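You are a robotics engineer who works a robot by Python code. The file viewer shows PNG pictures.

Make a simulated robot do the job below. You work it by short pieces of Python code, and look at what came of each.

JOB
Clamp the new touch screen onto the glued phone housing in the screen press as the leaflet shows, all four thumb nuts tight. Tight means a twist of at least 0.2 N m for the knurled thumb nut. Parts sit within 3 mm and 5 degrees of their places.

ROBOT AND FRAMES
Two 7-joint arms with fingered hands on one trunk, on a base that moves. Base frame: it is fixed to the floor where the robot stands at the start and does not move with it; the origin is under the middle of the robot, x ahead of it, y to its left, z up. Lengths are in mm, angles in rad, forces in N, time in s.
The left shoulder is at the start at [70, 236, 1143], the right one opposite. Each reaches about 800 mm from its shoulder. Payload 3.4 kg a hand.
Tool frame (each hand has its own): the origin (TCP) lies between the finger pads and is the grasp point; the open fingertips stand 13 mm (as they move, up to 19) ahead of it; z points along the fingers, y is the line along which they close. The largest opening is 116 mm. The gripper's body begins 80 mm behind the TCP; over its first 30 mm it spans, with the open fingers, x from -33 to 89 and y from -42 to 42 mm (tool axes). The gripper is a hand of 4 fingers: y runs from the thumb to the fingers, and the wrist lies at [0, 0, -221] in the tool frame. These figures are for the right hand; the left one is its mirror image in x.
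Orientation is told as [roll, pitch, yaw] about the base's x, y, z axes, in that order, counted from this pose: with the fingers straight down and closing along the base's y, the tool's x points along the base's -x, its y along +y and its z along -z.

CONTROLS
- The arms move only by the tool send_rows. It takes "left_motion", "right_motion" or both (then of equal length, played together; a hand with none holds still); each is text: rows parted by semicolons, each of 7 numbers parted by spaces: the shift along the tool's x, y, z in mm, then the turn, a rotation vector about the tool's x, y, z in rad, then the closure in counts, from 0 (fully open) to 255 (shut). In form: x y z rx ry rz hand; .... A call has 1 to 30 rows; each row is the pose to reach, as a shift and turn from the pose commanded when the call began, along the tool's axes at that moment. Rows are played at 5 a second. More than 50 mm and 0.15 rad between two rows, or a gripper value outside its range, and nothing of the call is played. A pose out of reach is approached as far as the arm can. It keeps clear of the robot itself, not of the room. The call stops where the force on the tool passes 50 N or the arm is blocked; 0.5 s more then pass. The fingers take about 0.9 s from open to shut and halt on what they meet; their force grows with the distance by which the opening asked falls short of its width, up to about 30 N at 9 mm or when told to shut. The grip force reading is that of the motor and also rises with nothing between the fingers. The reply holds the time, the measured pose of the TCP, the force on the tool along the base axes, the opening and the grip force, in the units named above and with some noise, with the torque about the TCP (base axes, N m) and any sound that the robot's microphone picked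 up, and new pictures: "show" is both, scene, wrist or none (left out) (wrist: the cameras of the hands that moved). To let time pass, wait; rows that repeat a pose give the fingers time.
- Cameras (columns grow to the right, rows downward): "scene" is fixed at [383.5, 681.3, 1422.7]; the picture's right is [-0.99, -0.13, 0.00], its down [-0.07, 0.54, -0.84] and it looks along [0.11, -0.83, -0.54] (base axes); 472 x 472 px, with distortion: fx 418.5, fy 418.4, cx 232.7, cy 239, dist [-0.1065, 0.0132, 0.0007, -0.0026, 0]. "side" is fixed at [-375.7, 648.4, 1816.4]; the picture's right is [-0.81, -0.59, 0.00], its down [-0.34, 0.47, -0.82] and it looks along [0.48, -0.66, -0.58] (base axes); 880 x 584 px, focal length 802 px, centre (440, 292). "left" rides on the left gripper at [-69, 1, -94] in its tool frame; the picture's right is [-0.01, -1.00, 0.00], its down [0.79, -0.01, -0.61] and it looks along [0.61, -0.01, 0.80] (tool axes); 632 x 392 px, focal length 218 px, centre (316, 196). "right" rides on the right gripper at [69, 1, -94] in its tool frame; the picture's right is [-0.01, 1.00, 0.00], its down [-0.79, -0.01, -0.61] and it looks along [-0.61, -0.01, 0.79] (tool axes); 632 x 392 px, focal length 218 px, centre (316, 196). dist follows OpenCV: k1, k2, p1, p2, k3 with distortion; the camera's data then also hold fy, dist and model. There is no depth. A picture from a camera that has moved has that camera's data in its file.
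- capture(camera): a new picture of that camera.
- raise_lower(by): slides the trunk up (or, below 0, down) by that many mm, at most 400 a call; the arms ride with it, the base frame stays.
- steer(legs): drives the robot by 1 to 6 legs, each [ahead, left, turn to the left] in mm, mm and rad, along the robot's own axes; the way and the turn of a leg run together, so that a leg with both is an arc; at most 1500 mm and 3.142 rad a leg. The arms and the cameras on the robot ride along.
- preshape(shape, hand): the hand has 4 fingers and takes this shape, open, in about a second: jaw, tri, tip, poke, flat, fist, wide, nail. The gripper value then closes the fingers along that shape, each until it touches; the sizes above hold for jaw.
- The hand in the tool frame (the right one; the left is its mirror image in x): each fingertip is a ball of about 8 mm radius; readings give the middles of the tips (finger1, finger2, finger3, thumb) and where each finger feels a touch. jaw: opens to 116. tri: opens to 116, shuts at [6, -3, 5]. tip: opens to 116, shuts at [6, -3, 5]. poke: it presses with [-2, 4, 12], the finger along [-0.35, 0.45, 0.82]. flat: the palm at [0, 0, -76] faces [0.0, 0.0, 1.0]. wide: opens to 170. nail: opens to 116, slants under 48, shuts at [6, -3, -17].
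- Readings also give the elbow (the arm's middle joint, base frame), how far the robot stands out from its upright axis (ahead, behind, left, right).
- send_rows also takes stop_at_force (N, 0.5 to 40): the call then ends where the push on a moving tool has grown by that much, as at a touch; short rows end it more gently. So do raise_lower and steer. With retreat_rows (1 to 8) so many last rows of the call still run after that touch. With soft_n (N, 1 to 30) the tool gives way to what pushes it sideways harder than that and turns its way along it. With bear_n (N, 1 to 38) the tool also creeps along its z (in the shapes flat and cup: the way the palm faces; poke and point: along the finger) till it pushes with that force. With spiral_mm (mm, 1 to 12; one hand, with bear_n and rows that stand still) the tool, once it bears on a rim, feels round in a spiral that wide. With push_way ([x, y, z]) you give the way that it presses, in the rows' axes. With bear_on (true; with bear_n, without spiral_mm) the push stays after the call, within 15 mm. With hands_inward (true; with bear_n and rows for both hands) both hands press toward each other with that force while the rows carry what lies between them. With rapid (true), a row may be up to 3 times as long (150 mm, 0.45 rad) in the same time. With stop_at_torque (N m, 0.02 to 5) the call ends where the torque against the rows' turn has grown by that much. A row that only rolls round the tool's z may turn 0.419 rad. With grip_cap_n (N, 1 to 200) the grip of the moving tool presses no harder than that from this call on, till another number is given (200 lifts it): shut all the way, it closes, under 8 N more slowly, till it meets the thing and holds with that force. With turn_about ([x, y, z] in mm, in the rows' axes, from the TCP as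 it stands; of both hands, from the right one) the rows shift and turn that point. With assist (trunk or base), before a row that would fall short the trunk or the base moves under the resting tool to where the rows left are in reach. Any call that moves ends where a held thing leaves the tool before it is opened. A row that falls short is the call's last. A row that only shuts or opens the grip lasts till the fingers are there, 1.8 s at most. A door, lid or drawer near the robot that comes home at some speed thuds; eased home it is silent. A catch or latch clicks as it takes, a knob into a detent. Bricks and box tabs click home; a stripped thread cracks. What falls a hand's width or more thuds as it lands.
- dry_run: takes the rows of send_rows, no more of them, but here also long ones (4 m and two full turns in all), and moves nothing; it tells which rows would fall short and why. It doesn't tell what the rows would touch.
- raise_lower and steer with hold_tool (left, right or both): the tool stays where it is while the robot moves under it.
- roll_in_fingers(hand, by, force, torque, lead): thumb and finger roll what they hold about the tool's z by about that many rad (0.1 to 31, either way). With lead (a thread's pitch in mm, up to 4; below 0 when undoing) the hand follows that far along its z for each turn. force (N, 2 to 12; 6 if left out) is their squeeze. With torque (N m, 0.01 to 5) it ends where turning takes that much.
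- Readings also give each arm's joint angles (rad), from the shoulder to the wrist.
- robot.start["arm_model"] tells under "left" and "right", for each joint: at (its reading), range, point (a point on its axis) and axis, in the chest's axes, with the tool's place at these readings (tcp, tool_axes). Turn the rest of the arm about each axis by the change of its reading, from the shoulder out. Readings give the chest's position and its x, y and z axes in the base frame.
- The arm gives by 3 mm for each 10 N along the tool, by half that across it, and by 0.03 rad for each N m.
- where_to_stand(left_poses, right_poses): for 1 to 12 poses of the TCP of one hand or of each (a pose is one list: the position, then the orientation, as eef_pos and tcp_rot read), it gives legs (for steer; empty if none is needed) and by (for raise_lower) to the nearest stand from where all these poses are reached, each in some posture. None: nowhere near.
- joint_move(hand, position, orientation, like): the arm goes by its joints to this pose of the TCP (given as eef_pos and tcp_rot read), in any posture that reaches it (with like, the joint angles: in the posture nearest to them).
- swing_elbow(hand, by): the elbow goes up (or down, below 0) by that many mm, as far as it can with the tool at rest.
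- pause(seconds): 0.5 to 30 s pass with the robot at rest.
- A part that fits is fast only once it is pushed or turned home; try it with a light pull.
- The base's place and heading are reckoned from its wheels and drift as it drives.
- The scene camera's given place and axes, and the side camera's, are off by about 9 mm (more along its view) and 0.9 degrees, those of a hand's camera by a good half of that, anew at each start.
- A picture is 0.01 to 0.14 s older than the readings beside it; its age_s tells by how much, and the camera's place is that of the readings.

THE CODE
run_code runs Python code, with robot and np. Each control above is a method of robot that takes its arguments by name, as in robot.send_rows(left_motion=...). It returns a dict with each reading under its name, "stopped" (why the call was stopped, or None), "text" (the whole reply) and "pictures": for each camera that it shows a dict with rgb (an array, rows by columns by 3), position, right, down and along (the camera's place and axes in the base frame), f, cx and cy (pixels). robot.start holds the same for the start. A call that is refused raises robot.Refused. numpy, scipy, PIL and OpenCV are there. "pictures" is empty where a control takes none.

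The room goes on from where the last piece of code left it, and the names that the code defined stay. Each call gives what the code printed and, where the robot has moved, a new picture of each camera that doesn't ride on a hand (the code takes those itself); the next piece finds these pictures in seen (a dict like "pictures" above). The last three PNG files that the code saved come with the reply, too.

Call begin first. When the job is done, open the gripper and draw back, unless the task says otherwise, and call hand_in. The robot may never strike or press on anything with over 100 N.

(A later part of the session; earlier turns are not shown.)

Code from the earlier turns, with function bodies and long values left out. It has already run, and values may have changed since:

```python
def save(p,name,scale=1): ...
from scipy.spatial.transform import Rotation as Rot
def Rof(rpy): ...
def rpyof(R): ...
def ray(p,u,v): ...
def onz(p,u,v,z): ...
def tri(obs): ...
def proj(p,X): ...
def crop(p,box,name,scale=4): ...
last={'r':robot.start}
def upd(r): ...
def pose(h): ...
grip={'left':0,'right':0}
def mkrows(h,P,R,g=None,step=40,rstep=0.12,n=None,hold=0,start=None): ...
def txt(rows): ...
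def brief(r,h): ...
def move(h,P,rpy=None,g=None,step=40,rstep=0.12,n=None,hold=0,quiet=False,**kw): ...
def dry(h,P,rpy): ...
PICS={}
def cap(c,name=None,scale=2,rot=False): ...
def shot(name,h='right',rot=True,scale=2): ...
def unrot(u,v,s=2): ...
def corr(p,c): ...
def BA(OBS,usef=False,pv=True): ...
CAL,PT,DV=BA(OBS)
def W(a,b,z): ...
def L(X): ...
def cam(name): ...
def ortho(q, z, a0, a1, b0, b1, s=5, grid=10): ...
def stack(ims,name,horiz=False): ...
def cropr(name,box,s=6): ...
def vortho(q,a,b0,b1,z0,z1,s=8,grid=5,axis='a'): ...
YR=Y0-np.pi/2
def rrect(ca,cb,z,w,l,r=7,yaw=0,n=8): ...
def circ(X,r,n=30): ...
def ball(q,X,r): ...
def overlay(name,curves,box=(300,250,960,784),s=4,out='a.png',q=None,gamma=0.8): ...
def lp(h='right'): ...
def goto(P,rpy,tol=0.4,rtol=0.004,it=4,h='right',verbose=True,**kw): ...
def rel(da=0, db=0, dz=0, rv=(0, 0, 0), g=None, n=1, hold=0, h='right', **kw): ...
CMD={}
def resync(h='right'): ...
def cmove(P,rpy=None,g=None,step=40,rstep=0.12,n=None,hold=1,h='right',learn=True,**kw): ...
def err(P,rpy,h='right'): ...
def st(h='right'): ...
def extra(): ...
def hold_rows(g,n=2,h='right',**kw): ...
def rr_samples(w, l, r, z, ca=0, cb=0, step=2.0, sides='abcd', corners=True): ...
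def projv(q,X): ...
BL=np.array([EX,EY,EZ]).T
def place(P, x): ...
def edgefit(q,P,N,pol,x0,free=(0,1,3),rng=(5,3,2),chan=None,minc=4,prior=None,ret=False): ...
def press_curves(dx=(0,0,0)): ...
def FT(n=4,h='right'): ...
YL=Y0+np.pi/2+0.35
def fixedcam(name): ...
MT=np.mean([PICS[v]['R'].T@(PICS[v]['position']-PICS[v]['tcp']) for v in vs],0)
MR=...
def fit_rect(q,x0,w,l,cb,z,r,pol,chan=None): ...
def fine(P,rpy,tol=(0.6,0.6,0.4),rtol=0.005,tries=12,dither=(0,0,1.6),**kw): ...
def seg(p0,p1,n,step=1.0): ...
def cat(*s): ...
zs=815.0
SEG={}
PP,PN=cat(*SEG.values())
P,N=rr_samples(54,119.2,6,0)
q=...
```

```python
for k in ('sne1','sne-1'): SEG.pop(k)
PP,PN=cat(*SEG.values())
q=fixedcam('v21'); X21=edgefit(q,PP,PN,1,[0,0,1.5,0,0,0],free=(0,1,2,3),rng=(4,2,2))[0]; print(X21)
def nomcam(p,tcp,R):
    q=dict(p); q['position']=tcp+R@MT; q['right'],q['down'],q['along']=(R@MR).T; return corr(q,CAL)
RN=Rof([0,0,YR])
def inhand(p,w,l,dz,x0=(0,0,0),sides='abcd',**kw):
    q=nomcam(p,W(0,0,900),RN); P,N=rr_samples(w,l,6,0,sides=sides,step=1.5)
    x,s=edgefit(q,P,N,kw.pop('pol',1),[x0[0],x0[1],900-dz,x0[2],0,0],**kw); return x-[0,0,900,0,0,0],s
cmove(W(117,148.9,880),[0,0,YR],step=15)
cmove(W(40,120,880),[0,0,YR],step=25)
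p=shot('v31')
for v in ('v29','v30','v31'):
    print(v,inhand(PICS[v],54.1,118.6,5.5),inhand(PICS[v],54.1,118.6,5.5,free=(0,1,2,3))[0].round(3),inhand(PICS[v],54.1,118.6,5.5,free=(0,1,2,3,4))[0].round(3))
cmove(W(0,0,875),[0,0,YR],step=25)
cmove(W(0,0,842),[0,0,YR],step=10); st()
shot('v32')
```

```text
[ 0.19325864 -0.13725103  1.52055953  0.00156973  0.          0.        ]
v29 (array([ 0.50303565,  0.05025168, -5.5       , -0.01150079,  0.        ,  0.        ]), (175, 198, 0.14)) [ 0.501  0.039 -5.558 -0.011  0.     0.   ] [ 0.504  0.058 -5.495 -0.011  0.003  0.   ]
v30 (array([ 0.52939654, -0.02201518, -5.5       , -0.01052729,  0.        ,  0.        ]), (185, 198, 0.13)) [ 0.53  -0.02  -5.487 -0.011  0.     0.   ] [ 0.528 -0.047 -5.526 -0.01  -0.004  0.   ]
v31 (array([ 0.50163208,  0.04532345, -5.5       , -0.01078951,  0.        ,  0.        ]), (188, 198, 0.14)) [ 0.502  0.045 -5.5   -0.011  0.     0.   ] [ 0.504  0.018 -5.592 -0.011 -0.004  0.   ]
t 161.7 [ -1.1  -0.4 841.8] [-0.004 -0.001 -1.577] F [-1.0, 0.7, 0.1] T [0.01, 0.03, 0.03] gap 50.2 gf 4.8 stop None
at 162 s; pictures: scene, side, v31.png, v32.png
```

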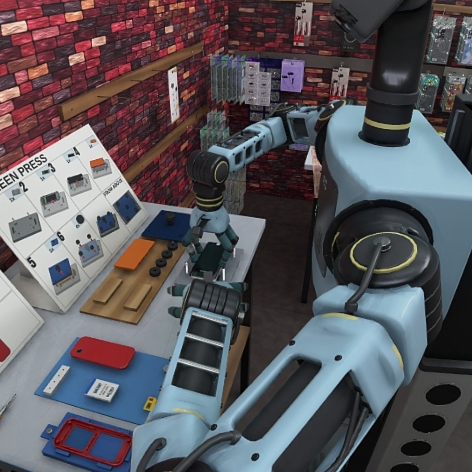

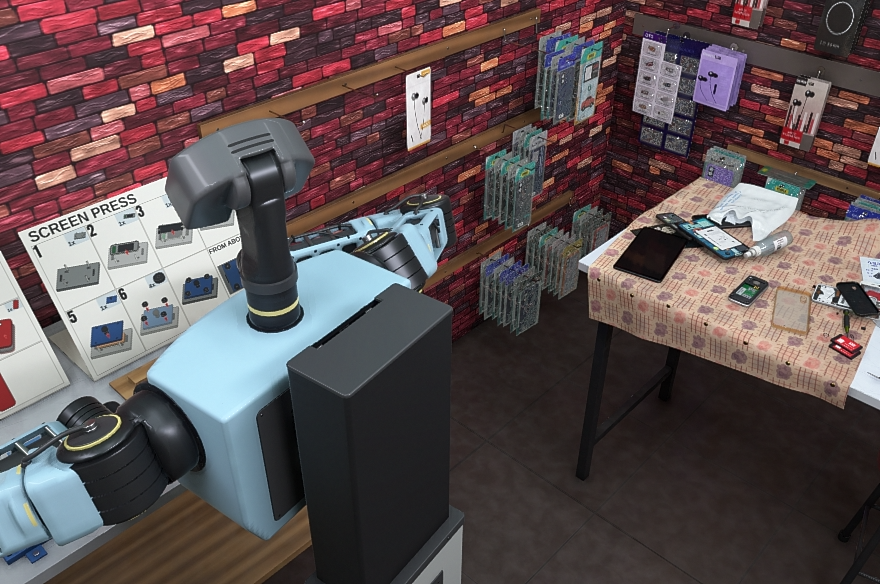

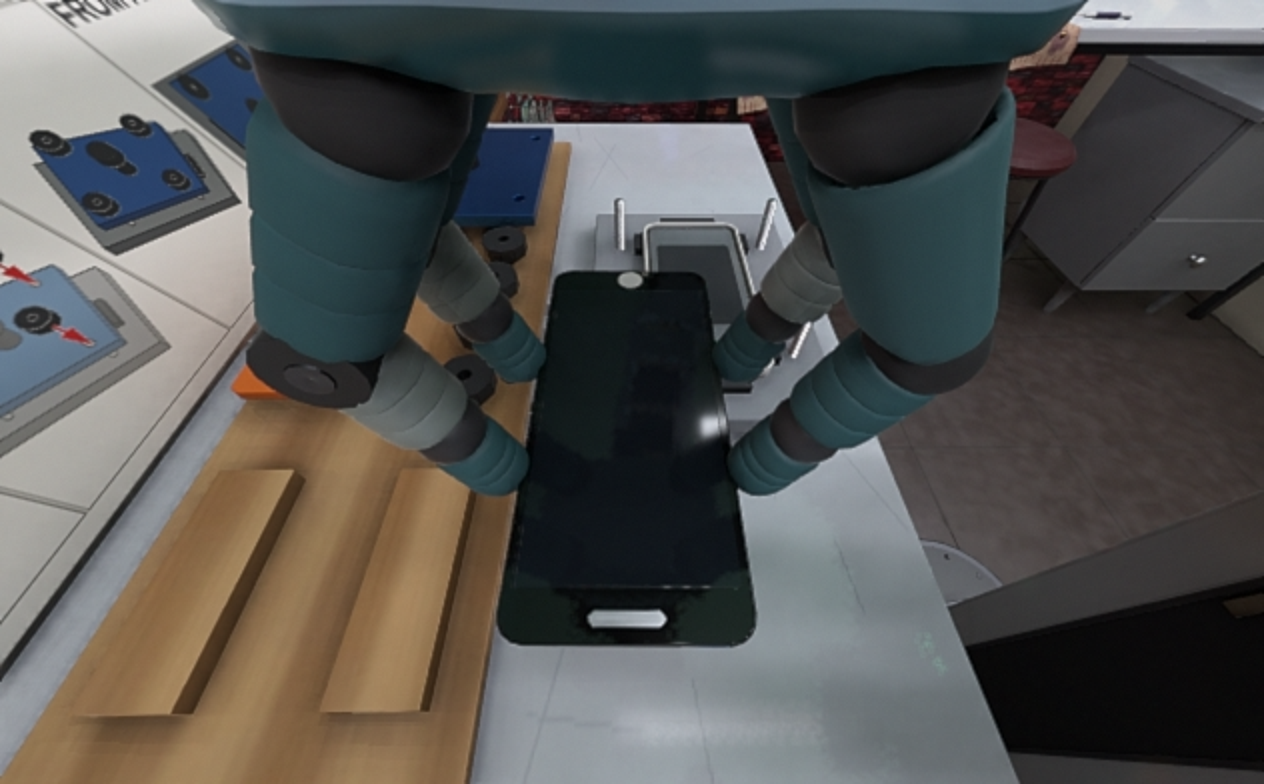

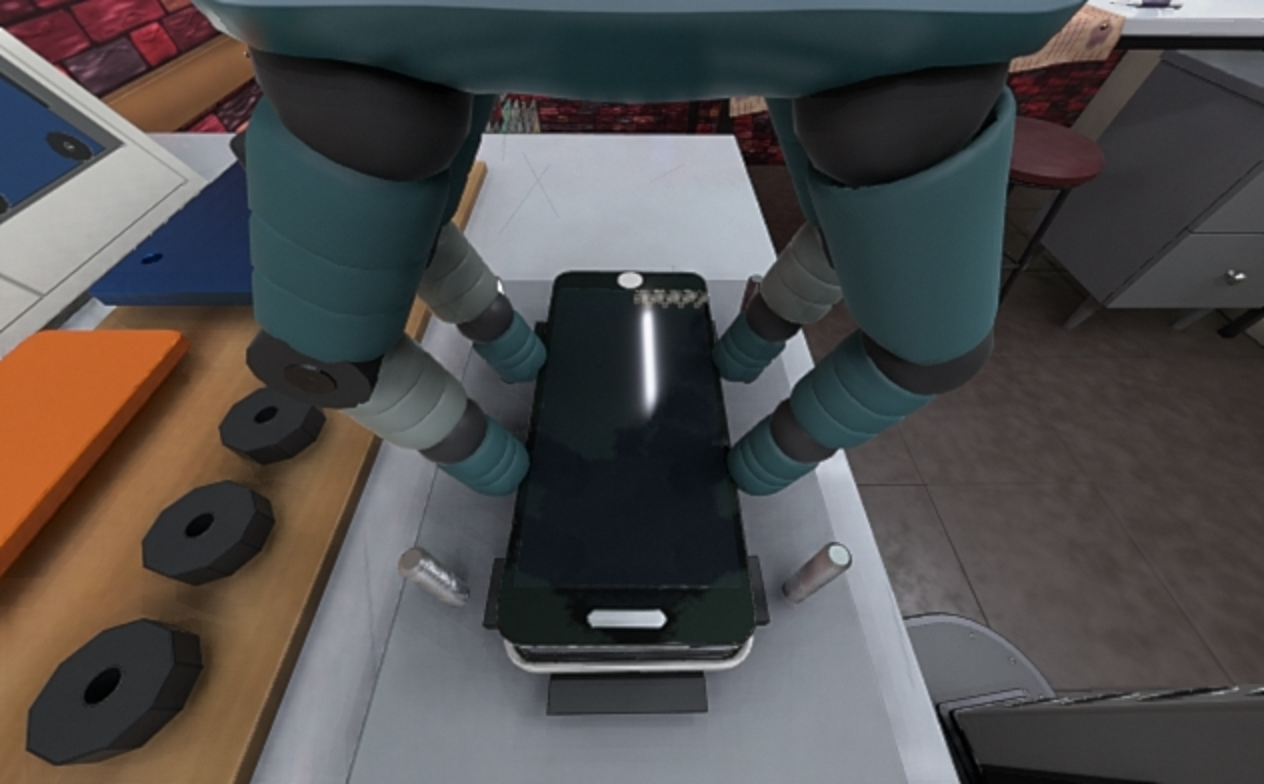

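```python
def vis(name='tmp',verbose=True,model=None):
    r=last['r']; p=cap('right'); PICS[name]=p; p['tcp']=np.array(r['right_eef_pos']); p['R']=Rof(r['right_tcp_rot'])
    q=fixedcam(name); P_,N_=model or (PP,PN)
    x,s=edgefit(q,P_,N_,1,[0,0,1.5,0,0,0],free=(0,1,3),rng=(5,3)); x,s=edgefit(q,P_,N_,1,x,free=(0,1,2,3),rng=(2,2))
    t=L(p['tcp'])-x[:3]; t=Rot.from_rotvec([0,0,-x[3]]).apply(t); t[2]+=1.52
    yw=rpyof(p['R'])[2]-YR-x[3]
    if verbose: print('vis',t.round(2),'yaw',round(yw,4),s,'| read',L(p['tcp']).round(1),np.round(rpyof(p['R'])-[0,0,YR],3),'F',r['right_force'],r['stopped'])
    return t,yw
TT=np.array([-1.0,0.27]); TY=0.011
t,yw=vis()
rel(TT[0]-t[0],TT[1]-t[1],-4,rv=(0,0,TY-yw),n=2,hold=2); t,yw=vis()
rel(TT[0]-t[0],TT[1]-t[1],-3,rv=(0,0,TY-yw),n=2,hold=2); t,yw=vis()
rel(TT[0]-t[0],TT[1]-t[1],-1.5,rv=(0,0,TY-yw),n=1,hold=2,stop_at_force=2); t,yw=vis('v33')
cropr('v33',(400,220,860,740),4).save('a.png')
```

```text
vis [ -1.36  -0.48 840.67] yaw -0.0067 (111, 129, 0.16) | read [ -1.2  -0.5 841.7] [-0.002 -0.001 -0.006] F [0.4, -0.2, 0.2] None
vis [ -0.63   0.54 837.87] yaw 0.0139 (126, 129, 0.19) | read [ -1.8   0.2 838.6] [-0.002  0.     0.013] F [-0.1, 0.0, -1.2] None
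vis [ -0.74   0.69 834.99] yaw 0.0138 (121, 129, 0.19) | read [ -0.8   1.6 835.1] [-0.002  0.     0.013] F [0.0, 1.2, -0.9] None
vis [ -0.65  -0.54 834.27] yaw 0.0129 (126, 129, 0.19) | read [ -0.8   0.4 834.1] [-0.002  0.     0.013] F [0.0, -0.8, -0.9] None
at 165 s; pictures: scene, side, a.png
```

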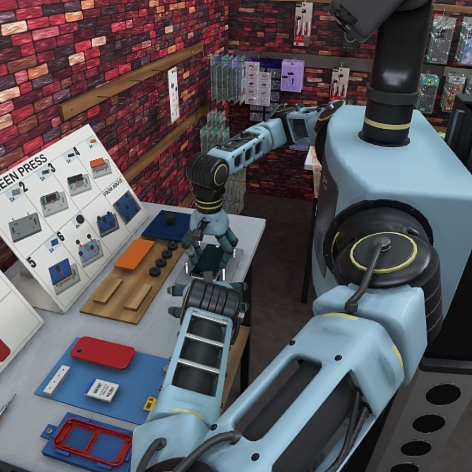

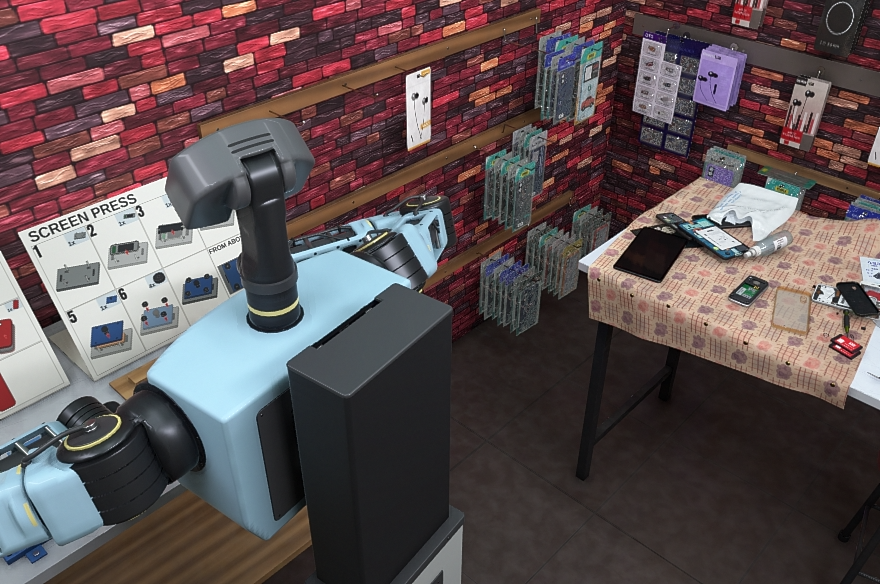

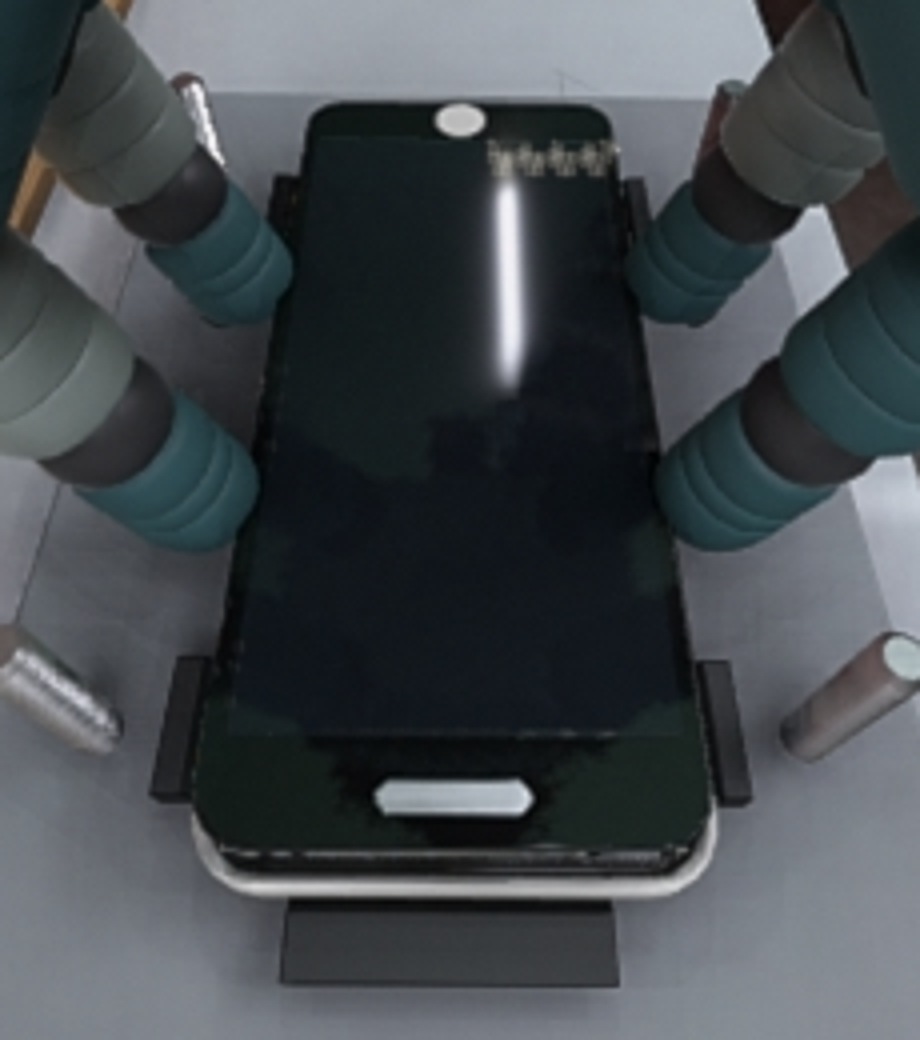

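```python
for i in range(6):
    r=rel(0.7*(TT[0]-t[0]),0.7*(TT[1]-t[1]),-1.0,rv=(0,0,0.5*(TY-yw)),n=1,hold=2,stop_at_force=2); t,yw=vis('v34')
    if r['stopped'] or r['right_mean force'][2]>0.6: break
extra()
cropr('v34',(400,220,860,740),4).save('a.png')
```

```text
vis [ -1.38   0.45 832.71] yaw 0.0129 (128, 129, 0.22) | read [ -1.7   2.1 833. ] [-0.002  0.     0.013] F [-0.2, -0.2, 0.2] None
vis [ -0.73   0.7  831.87] yaw 0.0125 (128, 129, 0.2) | read [ -0.7   0.9 832.1] [-0.002  0.     0.013] F [0.4, -0.7, 1.1] None
vis [ -1.06   0.43 830.71] yaw 0.0133 (129, 129, 0.21) | read [ -1.6   0.8 831.3] [-0.002  0.     0.013] F [-0.1, -0.3, 0.2] None
vis [ -1.17   0.04 830.5 ] yaw 0.0054 (128, 129, 0.16) | read [ -1.8   0.4 831.1] [0.001 0.001 0.006] F [0.3, 0.7, 1.1] None
   | right_mean force: [0.08, -0.08, 0.88]
   | right_fingertips: [[19.1, 34.2, 4.3], [-19.5, 33.9, 4.9], [-18.4, -32.6, 5.1], [19.1, -32.8, 4.5]]
   | right_touch: [[19.4, 28.1, 4.9], [-18.8, 28.1, 5.3], [-19.4, -26.9, 5.1], [18.8, -26.4, 4.7]]
   | right joints allow a turn about the tool's z of: [1.745, -4.189]
at 168 s; pictures: scene, side, a.png
```

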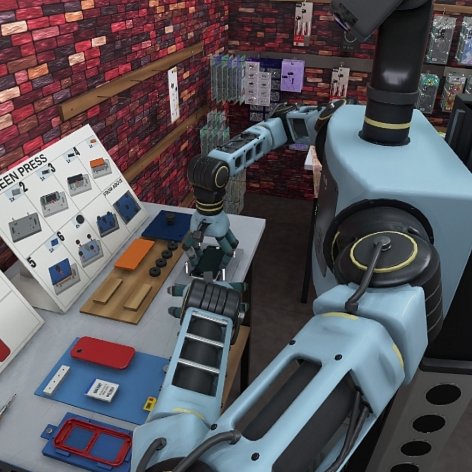

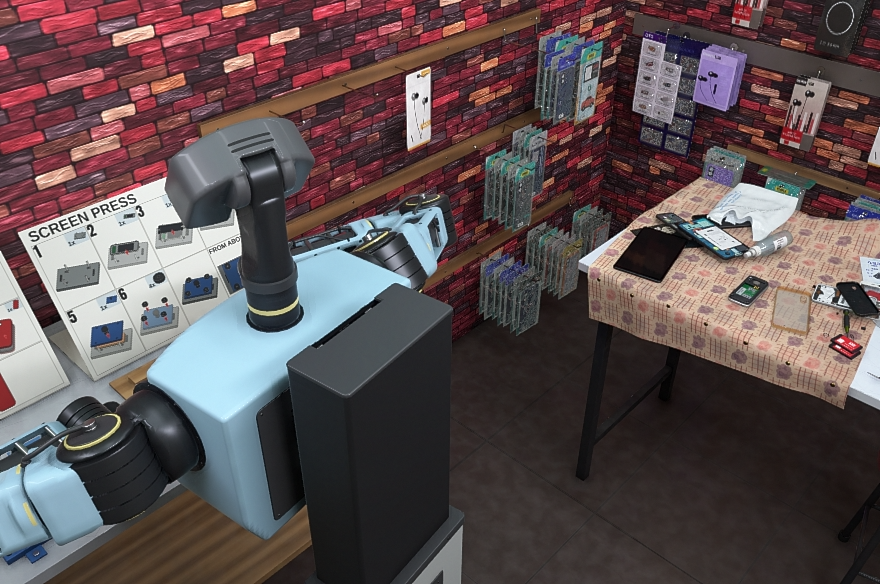

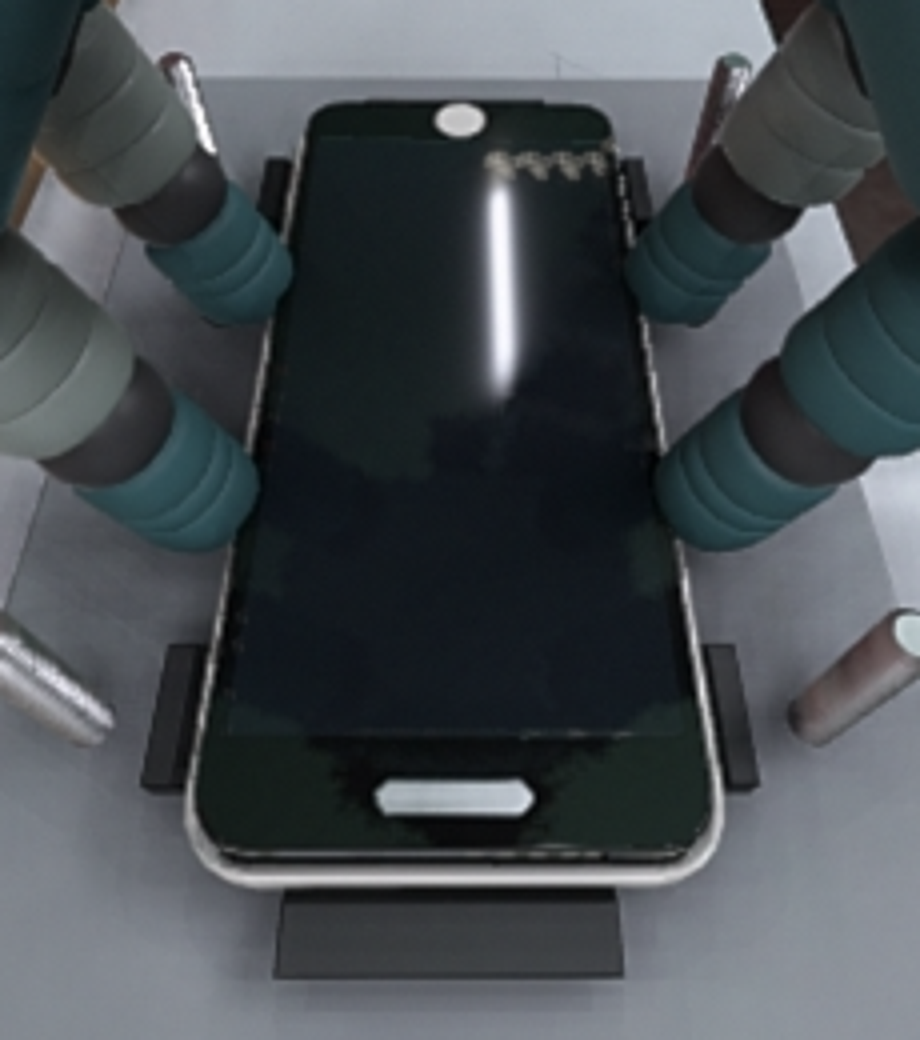

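```python
for i in range(20):
    e=np.array([TT[0]-t[0],TT[1]-t[1],830.6-t[2]]); ey=TY-yw
    if abs(e[0])<0.2 and abs(e[1])<0.25 and abs(ey)<0.0026 and t[2]<831.1: print('ok');break
    r=rel(0.7*e[0],0.7*e[1],0.6*e[2],rv=(0,0,0.5*ey),n=1,hold=2); t,yw=vis('v35')
print(inhand(PICS['v35'],54.1,118.6,5.5,x0=(0.5,0,-0.011),rng=(1.5,1.5)))
cropr('v35',(400,220,860,740),4).save('a.png')
```

```text
vis [ -1.16   0.04 830.49] yaw 0.0064 (128, 129, 0.15) | read [ -1.7   0.4 831.1] [0.001 0.001 0.006] F [0.0, 0.6, 1.4] None
vis [ -1.16   0.03 830.48] yaw 0.0063 (128, 129, 0.16) | read [ -1.7   0.4 831.1] [0.001 0.001 0.006] F [0.4, 1.1, 1.1] None
vis [ -0.59   0.05 830.44] yaw 0.0154 (128, 129, 0.26) | read [ -1.1   0.4 831.1] [0.001 0.003 0.015] F [-0.3, 0.5, 1.0] None
vis [ -0.91   0.63 830.39] yaw 0.0148 (129, 129, 0.24) | read [ -1.4   0.9 831. ] [0.001 0.003 0.015] F [-0.7, -0.5, 2.4] None
vis [ -0.92   0.63 830.37] yaw 0.0148 (129, 129, 0.24) | read [ -1.4   0.9 831. ] [0.001 0.003 0.015] F [0.1, -0.3, 1.3] None
vis [ -0.96   0.37 830.34] yaw 0.0066 (129, 129, 0.13) | read [ -1.5   0.7 831. ] [-0.001  0.001  0.006] F [0.1, 0.6, 1.7] None
vis [ -0.97   0.35 830.34] yaw 0.0069 (129, 129, 0.16) | read [ -1.5   0.6 831. ] [-0.001  0.001  0.006] F [-0.5, 0.7, 2.2] None
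vis [ -1.02   0.05 830.96] yaw 0.0067 (128, 129, 0.15) | read [ -1.6   0.4 831.6] [-0.001  0.001  0.006] F [-0.1, -0.2, -0.2] None
vis [ -1.22   0.61 830.75] yaw 0.0156 (129, 129, 0.2) | read [ -1.7   0.9 831.4] [-0.002  0.002  0.014] F [0.1, -0.3, 1.4] None
vis [ -1.2    0.34 830.58] yaw 0.0155 (129, 129, 0.2) | read [ -1.8   0.7 831.2] [-0.002  0.002  0.014] F [0.3, -0.9, 1.6] None
vis [ -1.22   0.14 830.5 ] yaw 0.0075 (128, 129, 0.18) | read [ -1.8   0.5 831.1] [-0.001  0.002  0.006] F [0.9, 0.2, 2.1] None
vis [ -0.7    0.08 830.4 ] yaw 0.0072 (129, 129, 0.09) | read [ -1.3   0.3 831.1] [-0.001  0.     0.006] F [0.0, 0.3, 1.1] None
vis [ -0.75  -0.07 830.34] yaw 0.0155 (128, 129, 0.23) | read [ -1.5   0.7 830.2] [-0.002  0.004  0.014] F [0.6, 0.2, 0.9] None
vis [ -0.98   0.42 830.94] yaw 0.0163 (129, 129, 0.23) | read [ -0.7   0.8 831.3] [-0.002  0.004  0.016] F [-0.6, 0.7, 0.6] None
vis [ -0.97  -0.03 830.6 ] yaw 0.0073 (128, 129, 0.23) | read [ -0.7   0.3 830.9] [-0.005  0.004  0.008] F [0.6, -1.1, 1.1] None
vis [ -0.99  -0.04 830.57] yaw 0.0074 (129, 129, 0.23) | read [ -0.7   0.3 830.9] [-0.005  0.004  0.008] F [0.6, 0.3, 0.7] None
vis [ -1.14   0.41 830.48] yaw 0.0073 (129, 129, 0.23) | read [ -0.9   0.9 830.8] [-0.005  0.004  0.008] F [0.5, -0.1, 1.3] None
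vis [ -1.17   0.19 830.45] yaw 0.0162 (129, 129, 0.24) | read [ -0.9   0.6 830.8] [-0.003  0.004  0.018] F [0.5, -0.5, 1.1] None
vis [ -1.17   0.18 830.42] yaw 0.0163 (129, 129, 0.23) | read [ -0.9   0.6 830.8] [-0.003  0.004  0.018] F [0.3, -0.6, 1.8] None
vis [ -0.73   0.92 830.4 ] yaw 0.0075 (129, 129, 0.19) | read [ -0.5   1.3 830.8] [-0.004  0.003  0.009] F [0.5, 0.1, 1.5] None
(array([ 0.4449847 , -0.06951798, -5.5       , -0.00866828,  0.        ,  0.        ]), (181, 198, 0.2))
at 182 s; pictures: scene, side, a.png
```

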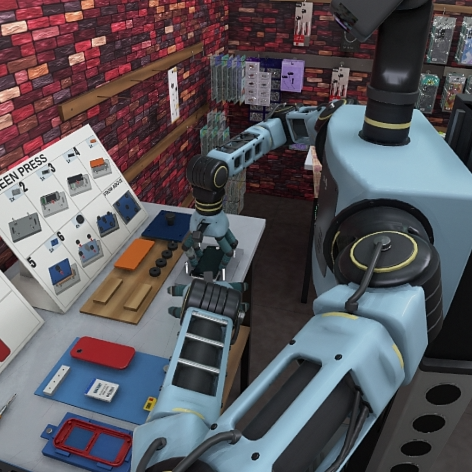

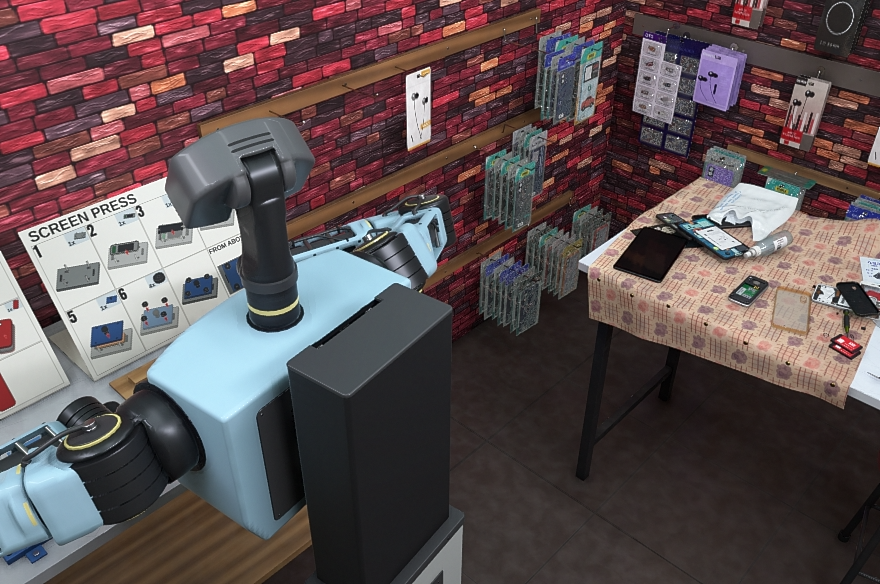

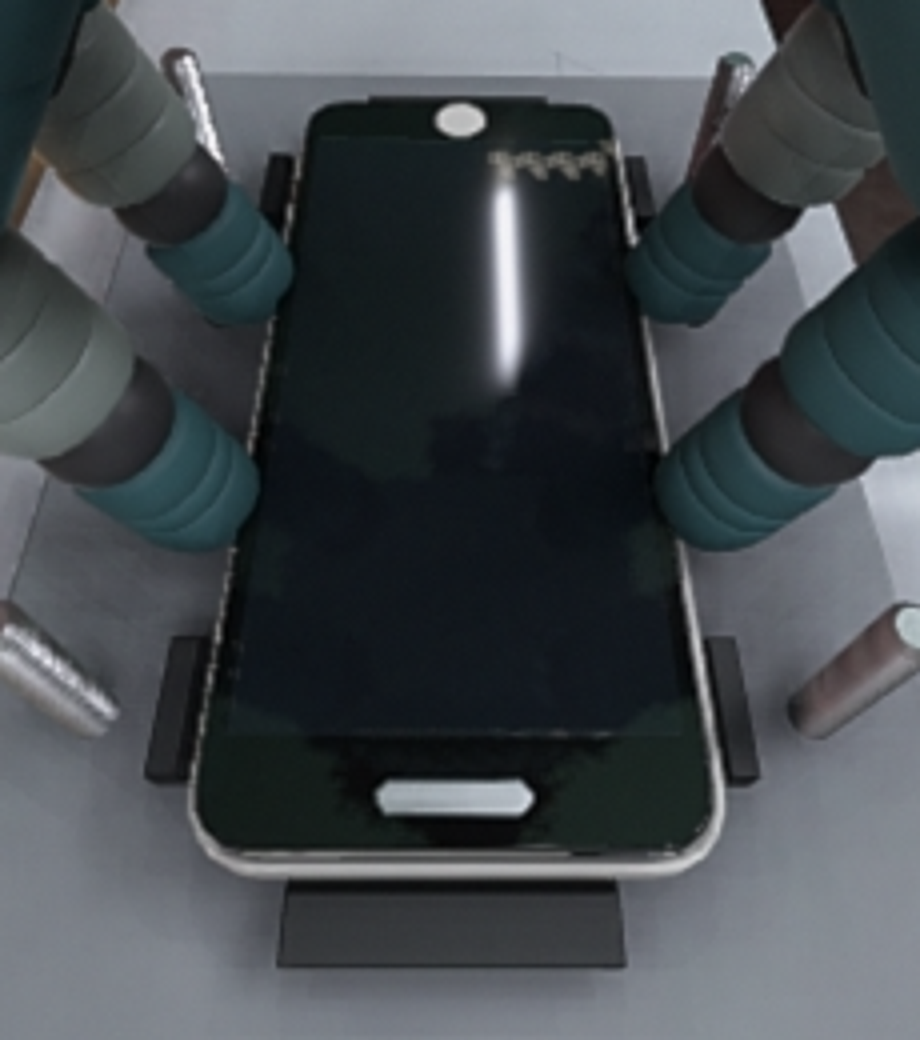

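```python
ok=False
for i in range(16):
    e=np.array([-1.05-t[0],0.2-t[1],830.5-t[2]])
    if abs(e[0])<0.18 and abs(e[1])<0.22 and t[2]<831.0 and abs(yw-0.01)<0.004: ok=True;break
    r=rel(0.5*e[0],0.5*e[1],0.5*e[2],rv=(0,0,0 if abs(yw-0.01)<0.004 else 0.4*(0.01-yw)),n=1,hold=2); t,yw=vis('v35')
print(ok)
if ok:
    grip['right']=118
    rows=[[0]*6+[g] for g in (140,134,128,122,118,118)]
    r=upd(robot.send_rows(right_motion=txt(rows))); st(); extra()
    t,yw=vis('v36')
    cropr('v36',(400,220,860,740),4).save('a.png')
```

```text
vis [ -0.81   0.62 830.41] yaw 0.0077 (129, 129, 0.23) | read [ -1.8   1.3 831. ] [-0.004  0.003  0.009] F [0.7, -0.5, 1.5] None
vis [ -0.8    0.61 830.41] yaw 0.0076 (129, 129, 0.21) | read [ -1.8   1.2 831. ] [-0.004  0.003  0.009] F [0.5, 0.4, 1.8] None
vis [ -0.89   0.3  830.4 ] yaw 0.0076 (129, 129, 0.21) | read [ -1.9   1.  831. ] [-0.004  0.003  0.009] F [0.6, 0.4, 1.9] None
True
t 185.9 [ -0.9   0.5 831.7] [-0.006  0.003 -1.562] F [0.2, 0.1, 0.2] T [0.02, 0.0, 0.03] gap 62.0 gf 0.2 stop None
   | right_mean force: [0.02, 0.05, 0.68]
   | right_fingertips: [[18.3, 39.0, 4.8], [-19.3, 38.6, 4.8], [-18.6, -38.9, 5.1], [17.6, -39.4, 5.4]]
   | right joints allow a turn about the tool's z of: [1.745, -4.189]
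vis [ -0.92  -0.23 830.51] yaw 0.0067 (129, 129, 0.18) | read [ -0.9   0.5 831.7] [-0.006  0.003  0.009] F [0.2, 0.1, 0.2] None
at 186 s; pictures: scene, side, a.png
```

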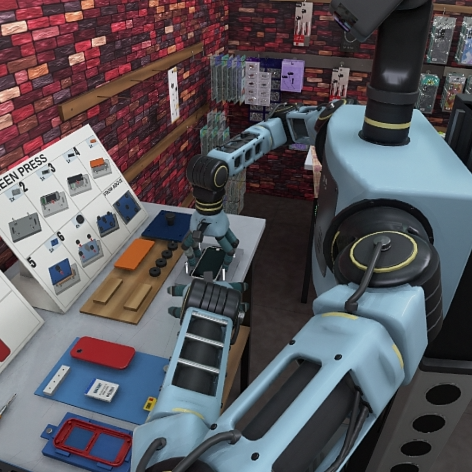

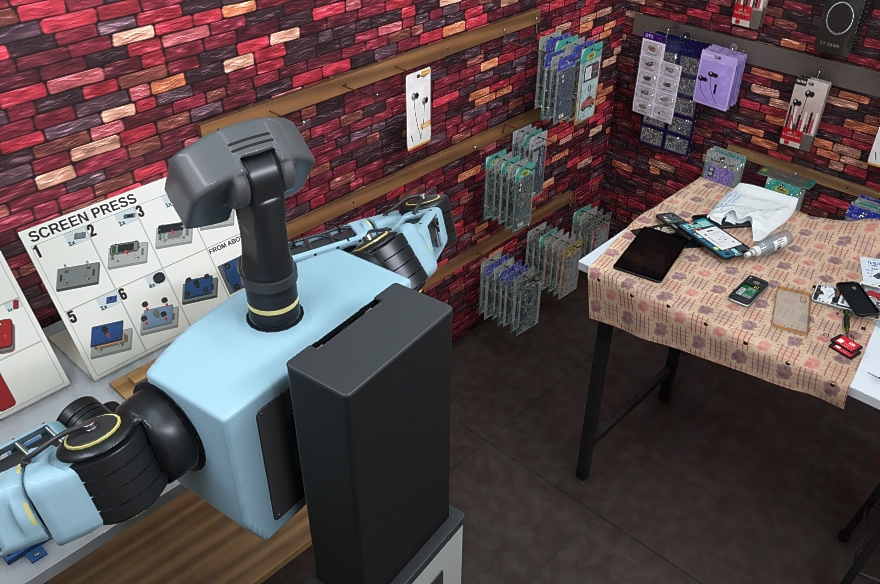

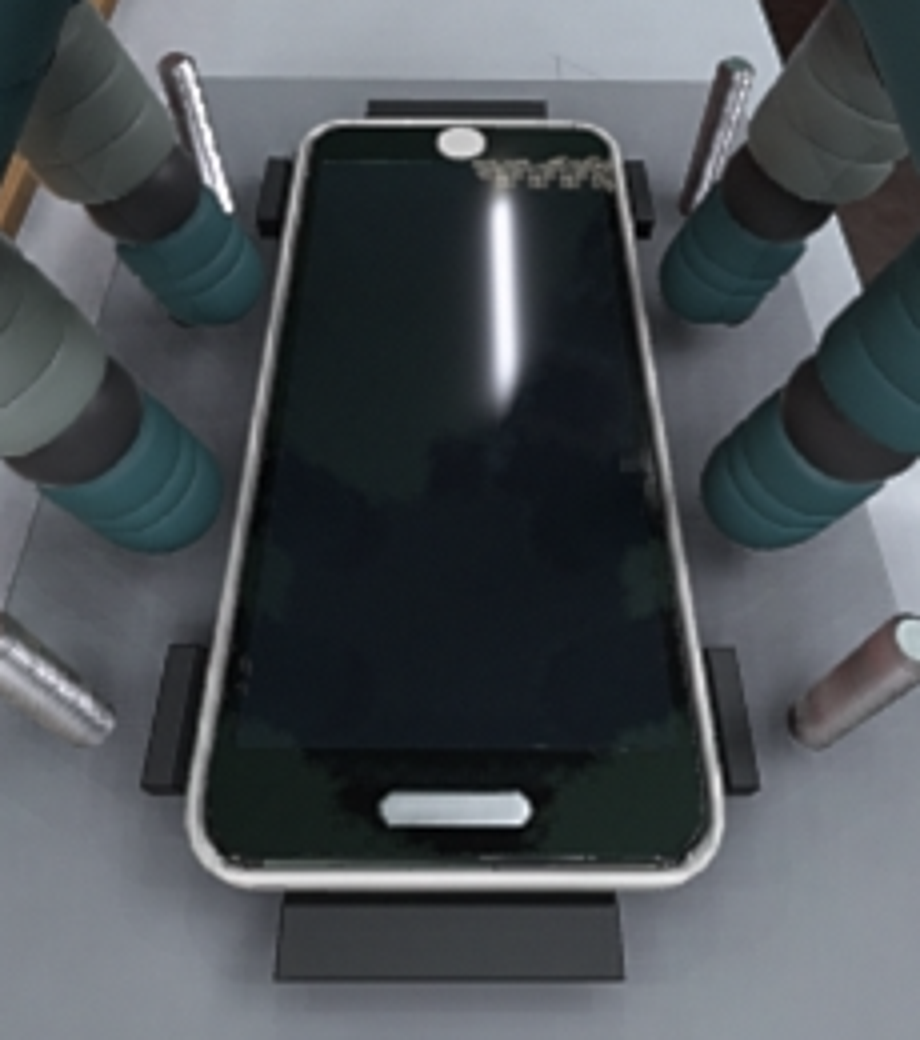

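```python
P,N=rr_samples(54.1,118.6,6,0)
print(edgefit(fixedcam('v36'),P,N,1,[0,0,820,0,0,0],free=(0,1,2,3,4)))
resync()
cmove(W(0,0,880),[0,0,YR],step=12)
cmove(W(170,14,930),[0,0,YR],g=110)
move('left',W(-45,135,870),[0,0.9,YL],step=25)
move('left',W(-25,72,845),[0,0.98,YL],step=15,stop_at_force=4)
p=shot('l3','left')
cropr('l3',(420,350,840,570),7).save('a.png')
```

```text
(array([ -0.77046237,   1.96953641, 822.92119764,   0.00169524,   0.01256016,   0.        ]), (148, 148, 0.11))
left t 190.4 pos [501.2, 45.3, 868.8] rot [0.005, 0.899, 1.789] F [-0.4, -0.8, 0.0] T [0.0, 0.0, 0.01] gap 115.7 gf 0.0 stopped: None
left t 193.6 pos [516.1, -16.4, 844.5] rot [-0.005, 0.975, 1.79] F [0.1, 0.2, 0.3] T [-0.03, -0.02, -0.02] gap 115.7 gf 0.0 stopped: None
at 194 s; pictures: scene, side, l3.png, a.png
```

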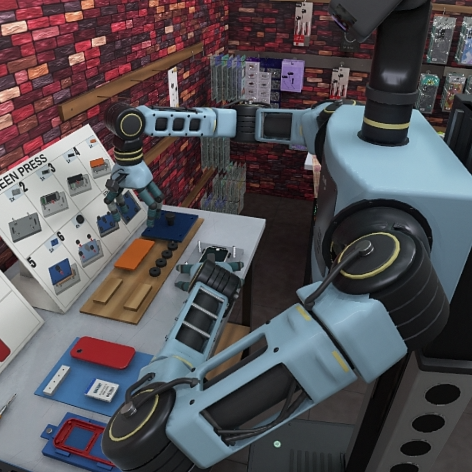

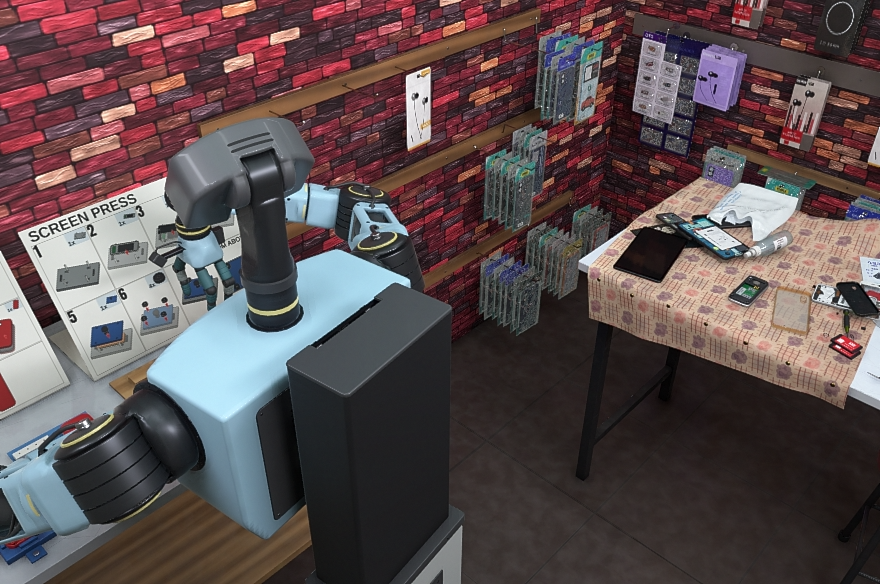

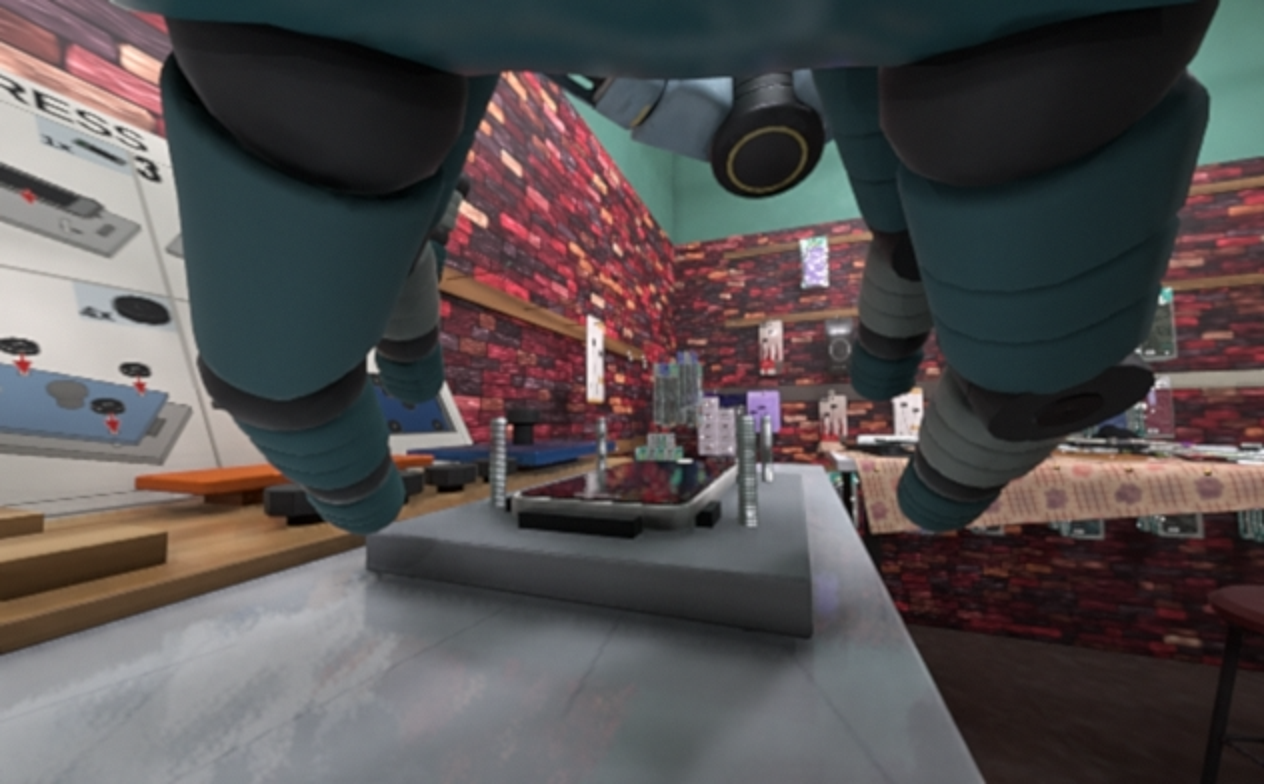

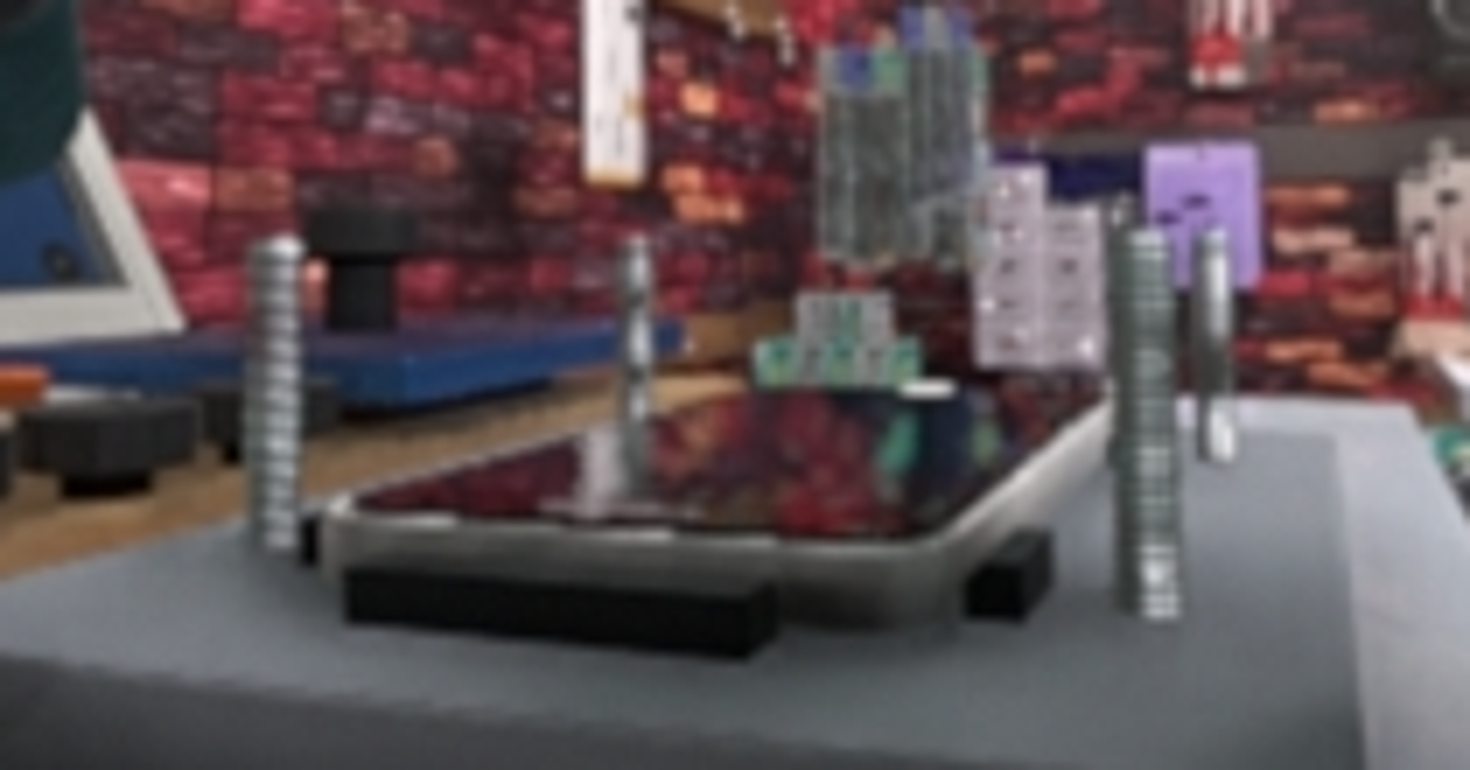

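```python
move('left',W(-45,135,880),[0,0.9,YL],step=20)
move('left',W(-65,208,903),[0,0.9,YL],step=30)
cmove(W(190.7,14,870),[0,0,YR],step=20)
cmove(W(190.7,14,843),[0,0,YR],step=10); st()
shot('v37')
OR=(0.6,-0.1,-0.9)
P,N=rr_samples(54.1,118.6,4,0)
for v in ('v37','v5','v6','v7','v10'):
    q=fixedcam(v); x,s=edgefit(q,P,N,-1,[190.7,14,818.5,0,0,0],chan=OR,minc=8); print(v,x[:4].round(3),s,np.round(fit_rect(q,x,54.1,118.6,0,0,5,-1,chan=OR),2))
```

```text
left t 195.5 pos [503.2, 47.8, 878.7] rot [-0.004, 0.909, 1.792] F [-0.8, 0.5, -0.6] T [-0.04, 0.01, 0.01] gap 115.7 gf 0.2 stopped: None
left t 196.6 pos [493.3, 122.9, 903.9] rot [0.007, 0.892, 1.79] F [0.8, 0.3, -0.1] T [-0.02, -0.01, 0.02] gap 115.7 gf 0.1 stopped: None
t 199.0 [190.2  13.8 843.5] [ 0.005 -0.004 -1.574] F [-0.1, 0.2, -0.2] T [-0.02, -0.02, 0.02] gap 66.0 gf 0.0 stop None
v37 [191.529  14.681 818.5    -0.005] (101, 156, 0.17) [ 56.56 123.21  -1.24  -2.29]
v5 [189.363  10.276 818.5    -0.001] (156, 156, 0.31) [ 55.38 122.83  -0.34   2.1 ]
v6 [188.162  15.066 818.5    -0.007] (93, 156, 0.04) [ 56.79 122.78   1.33  -2.08]
v7 [189.387  16.772 818.5    -0.004] (134, 156, 0.29) [ 55.46 125.32  -0.38  -3.37]
v10 [190.19   15.6   818.5    -0.004] (156, 156, 0.8) [ 56.16 126.59   0.84  -3.84]
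at 200 s; pictures: scene, side, v37.png
```

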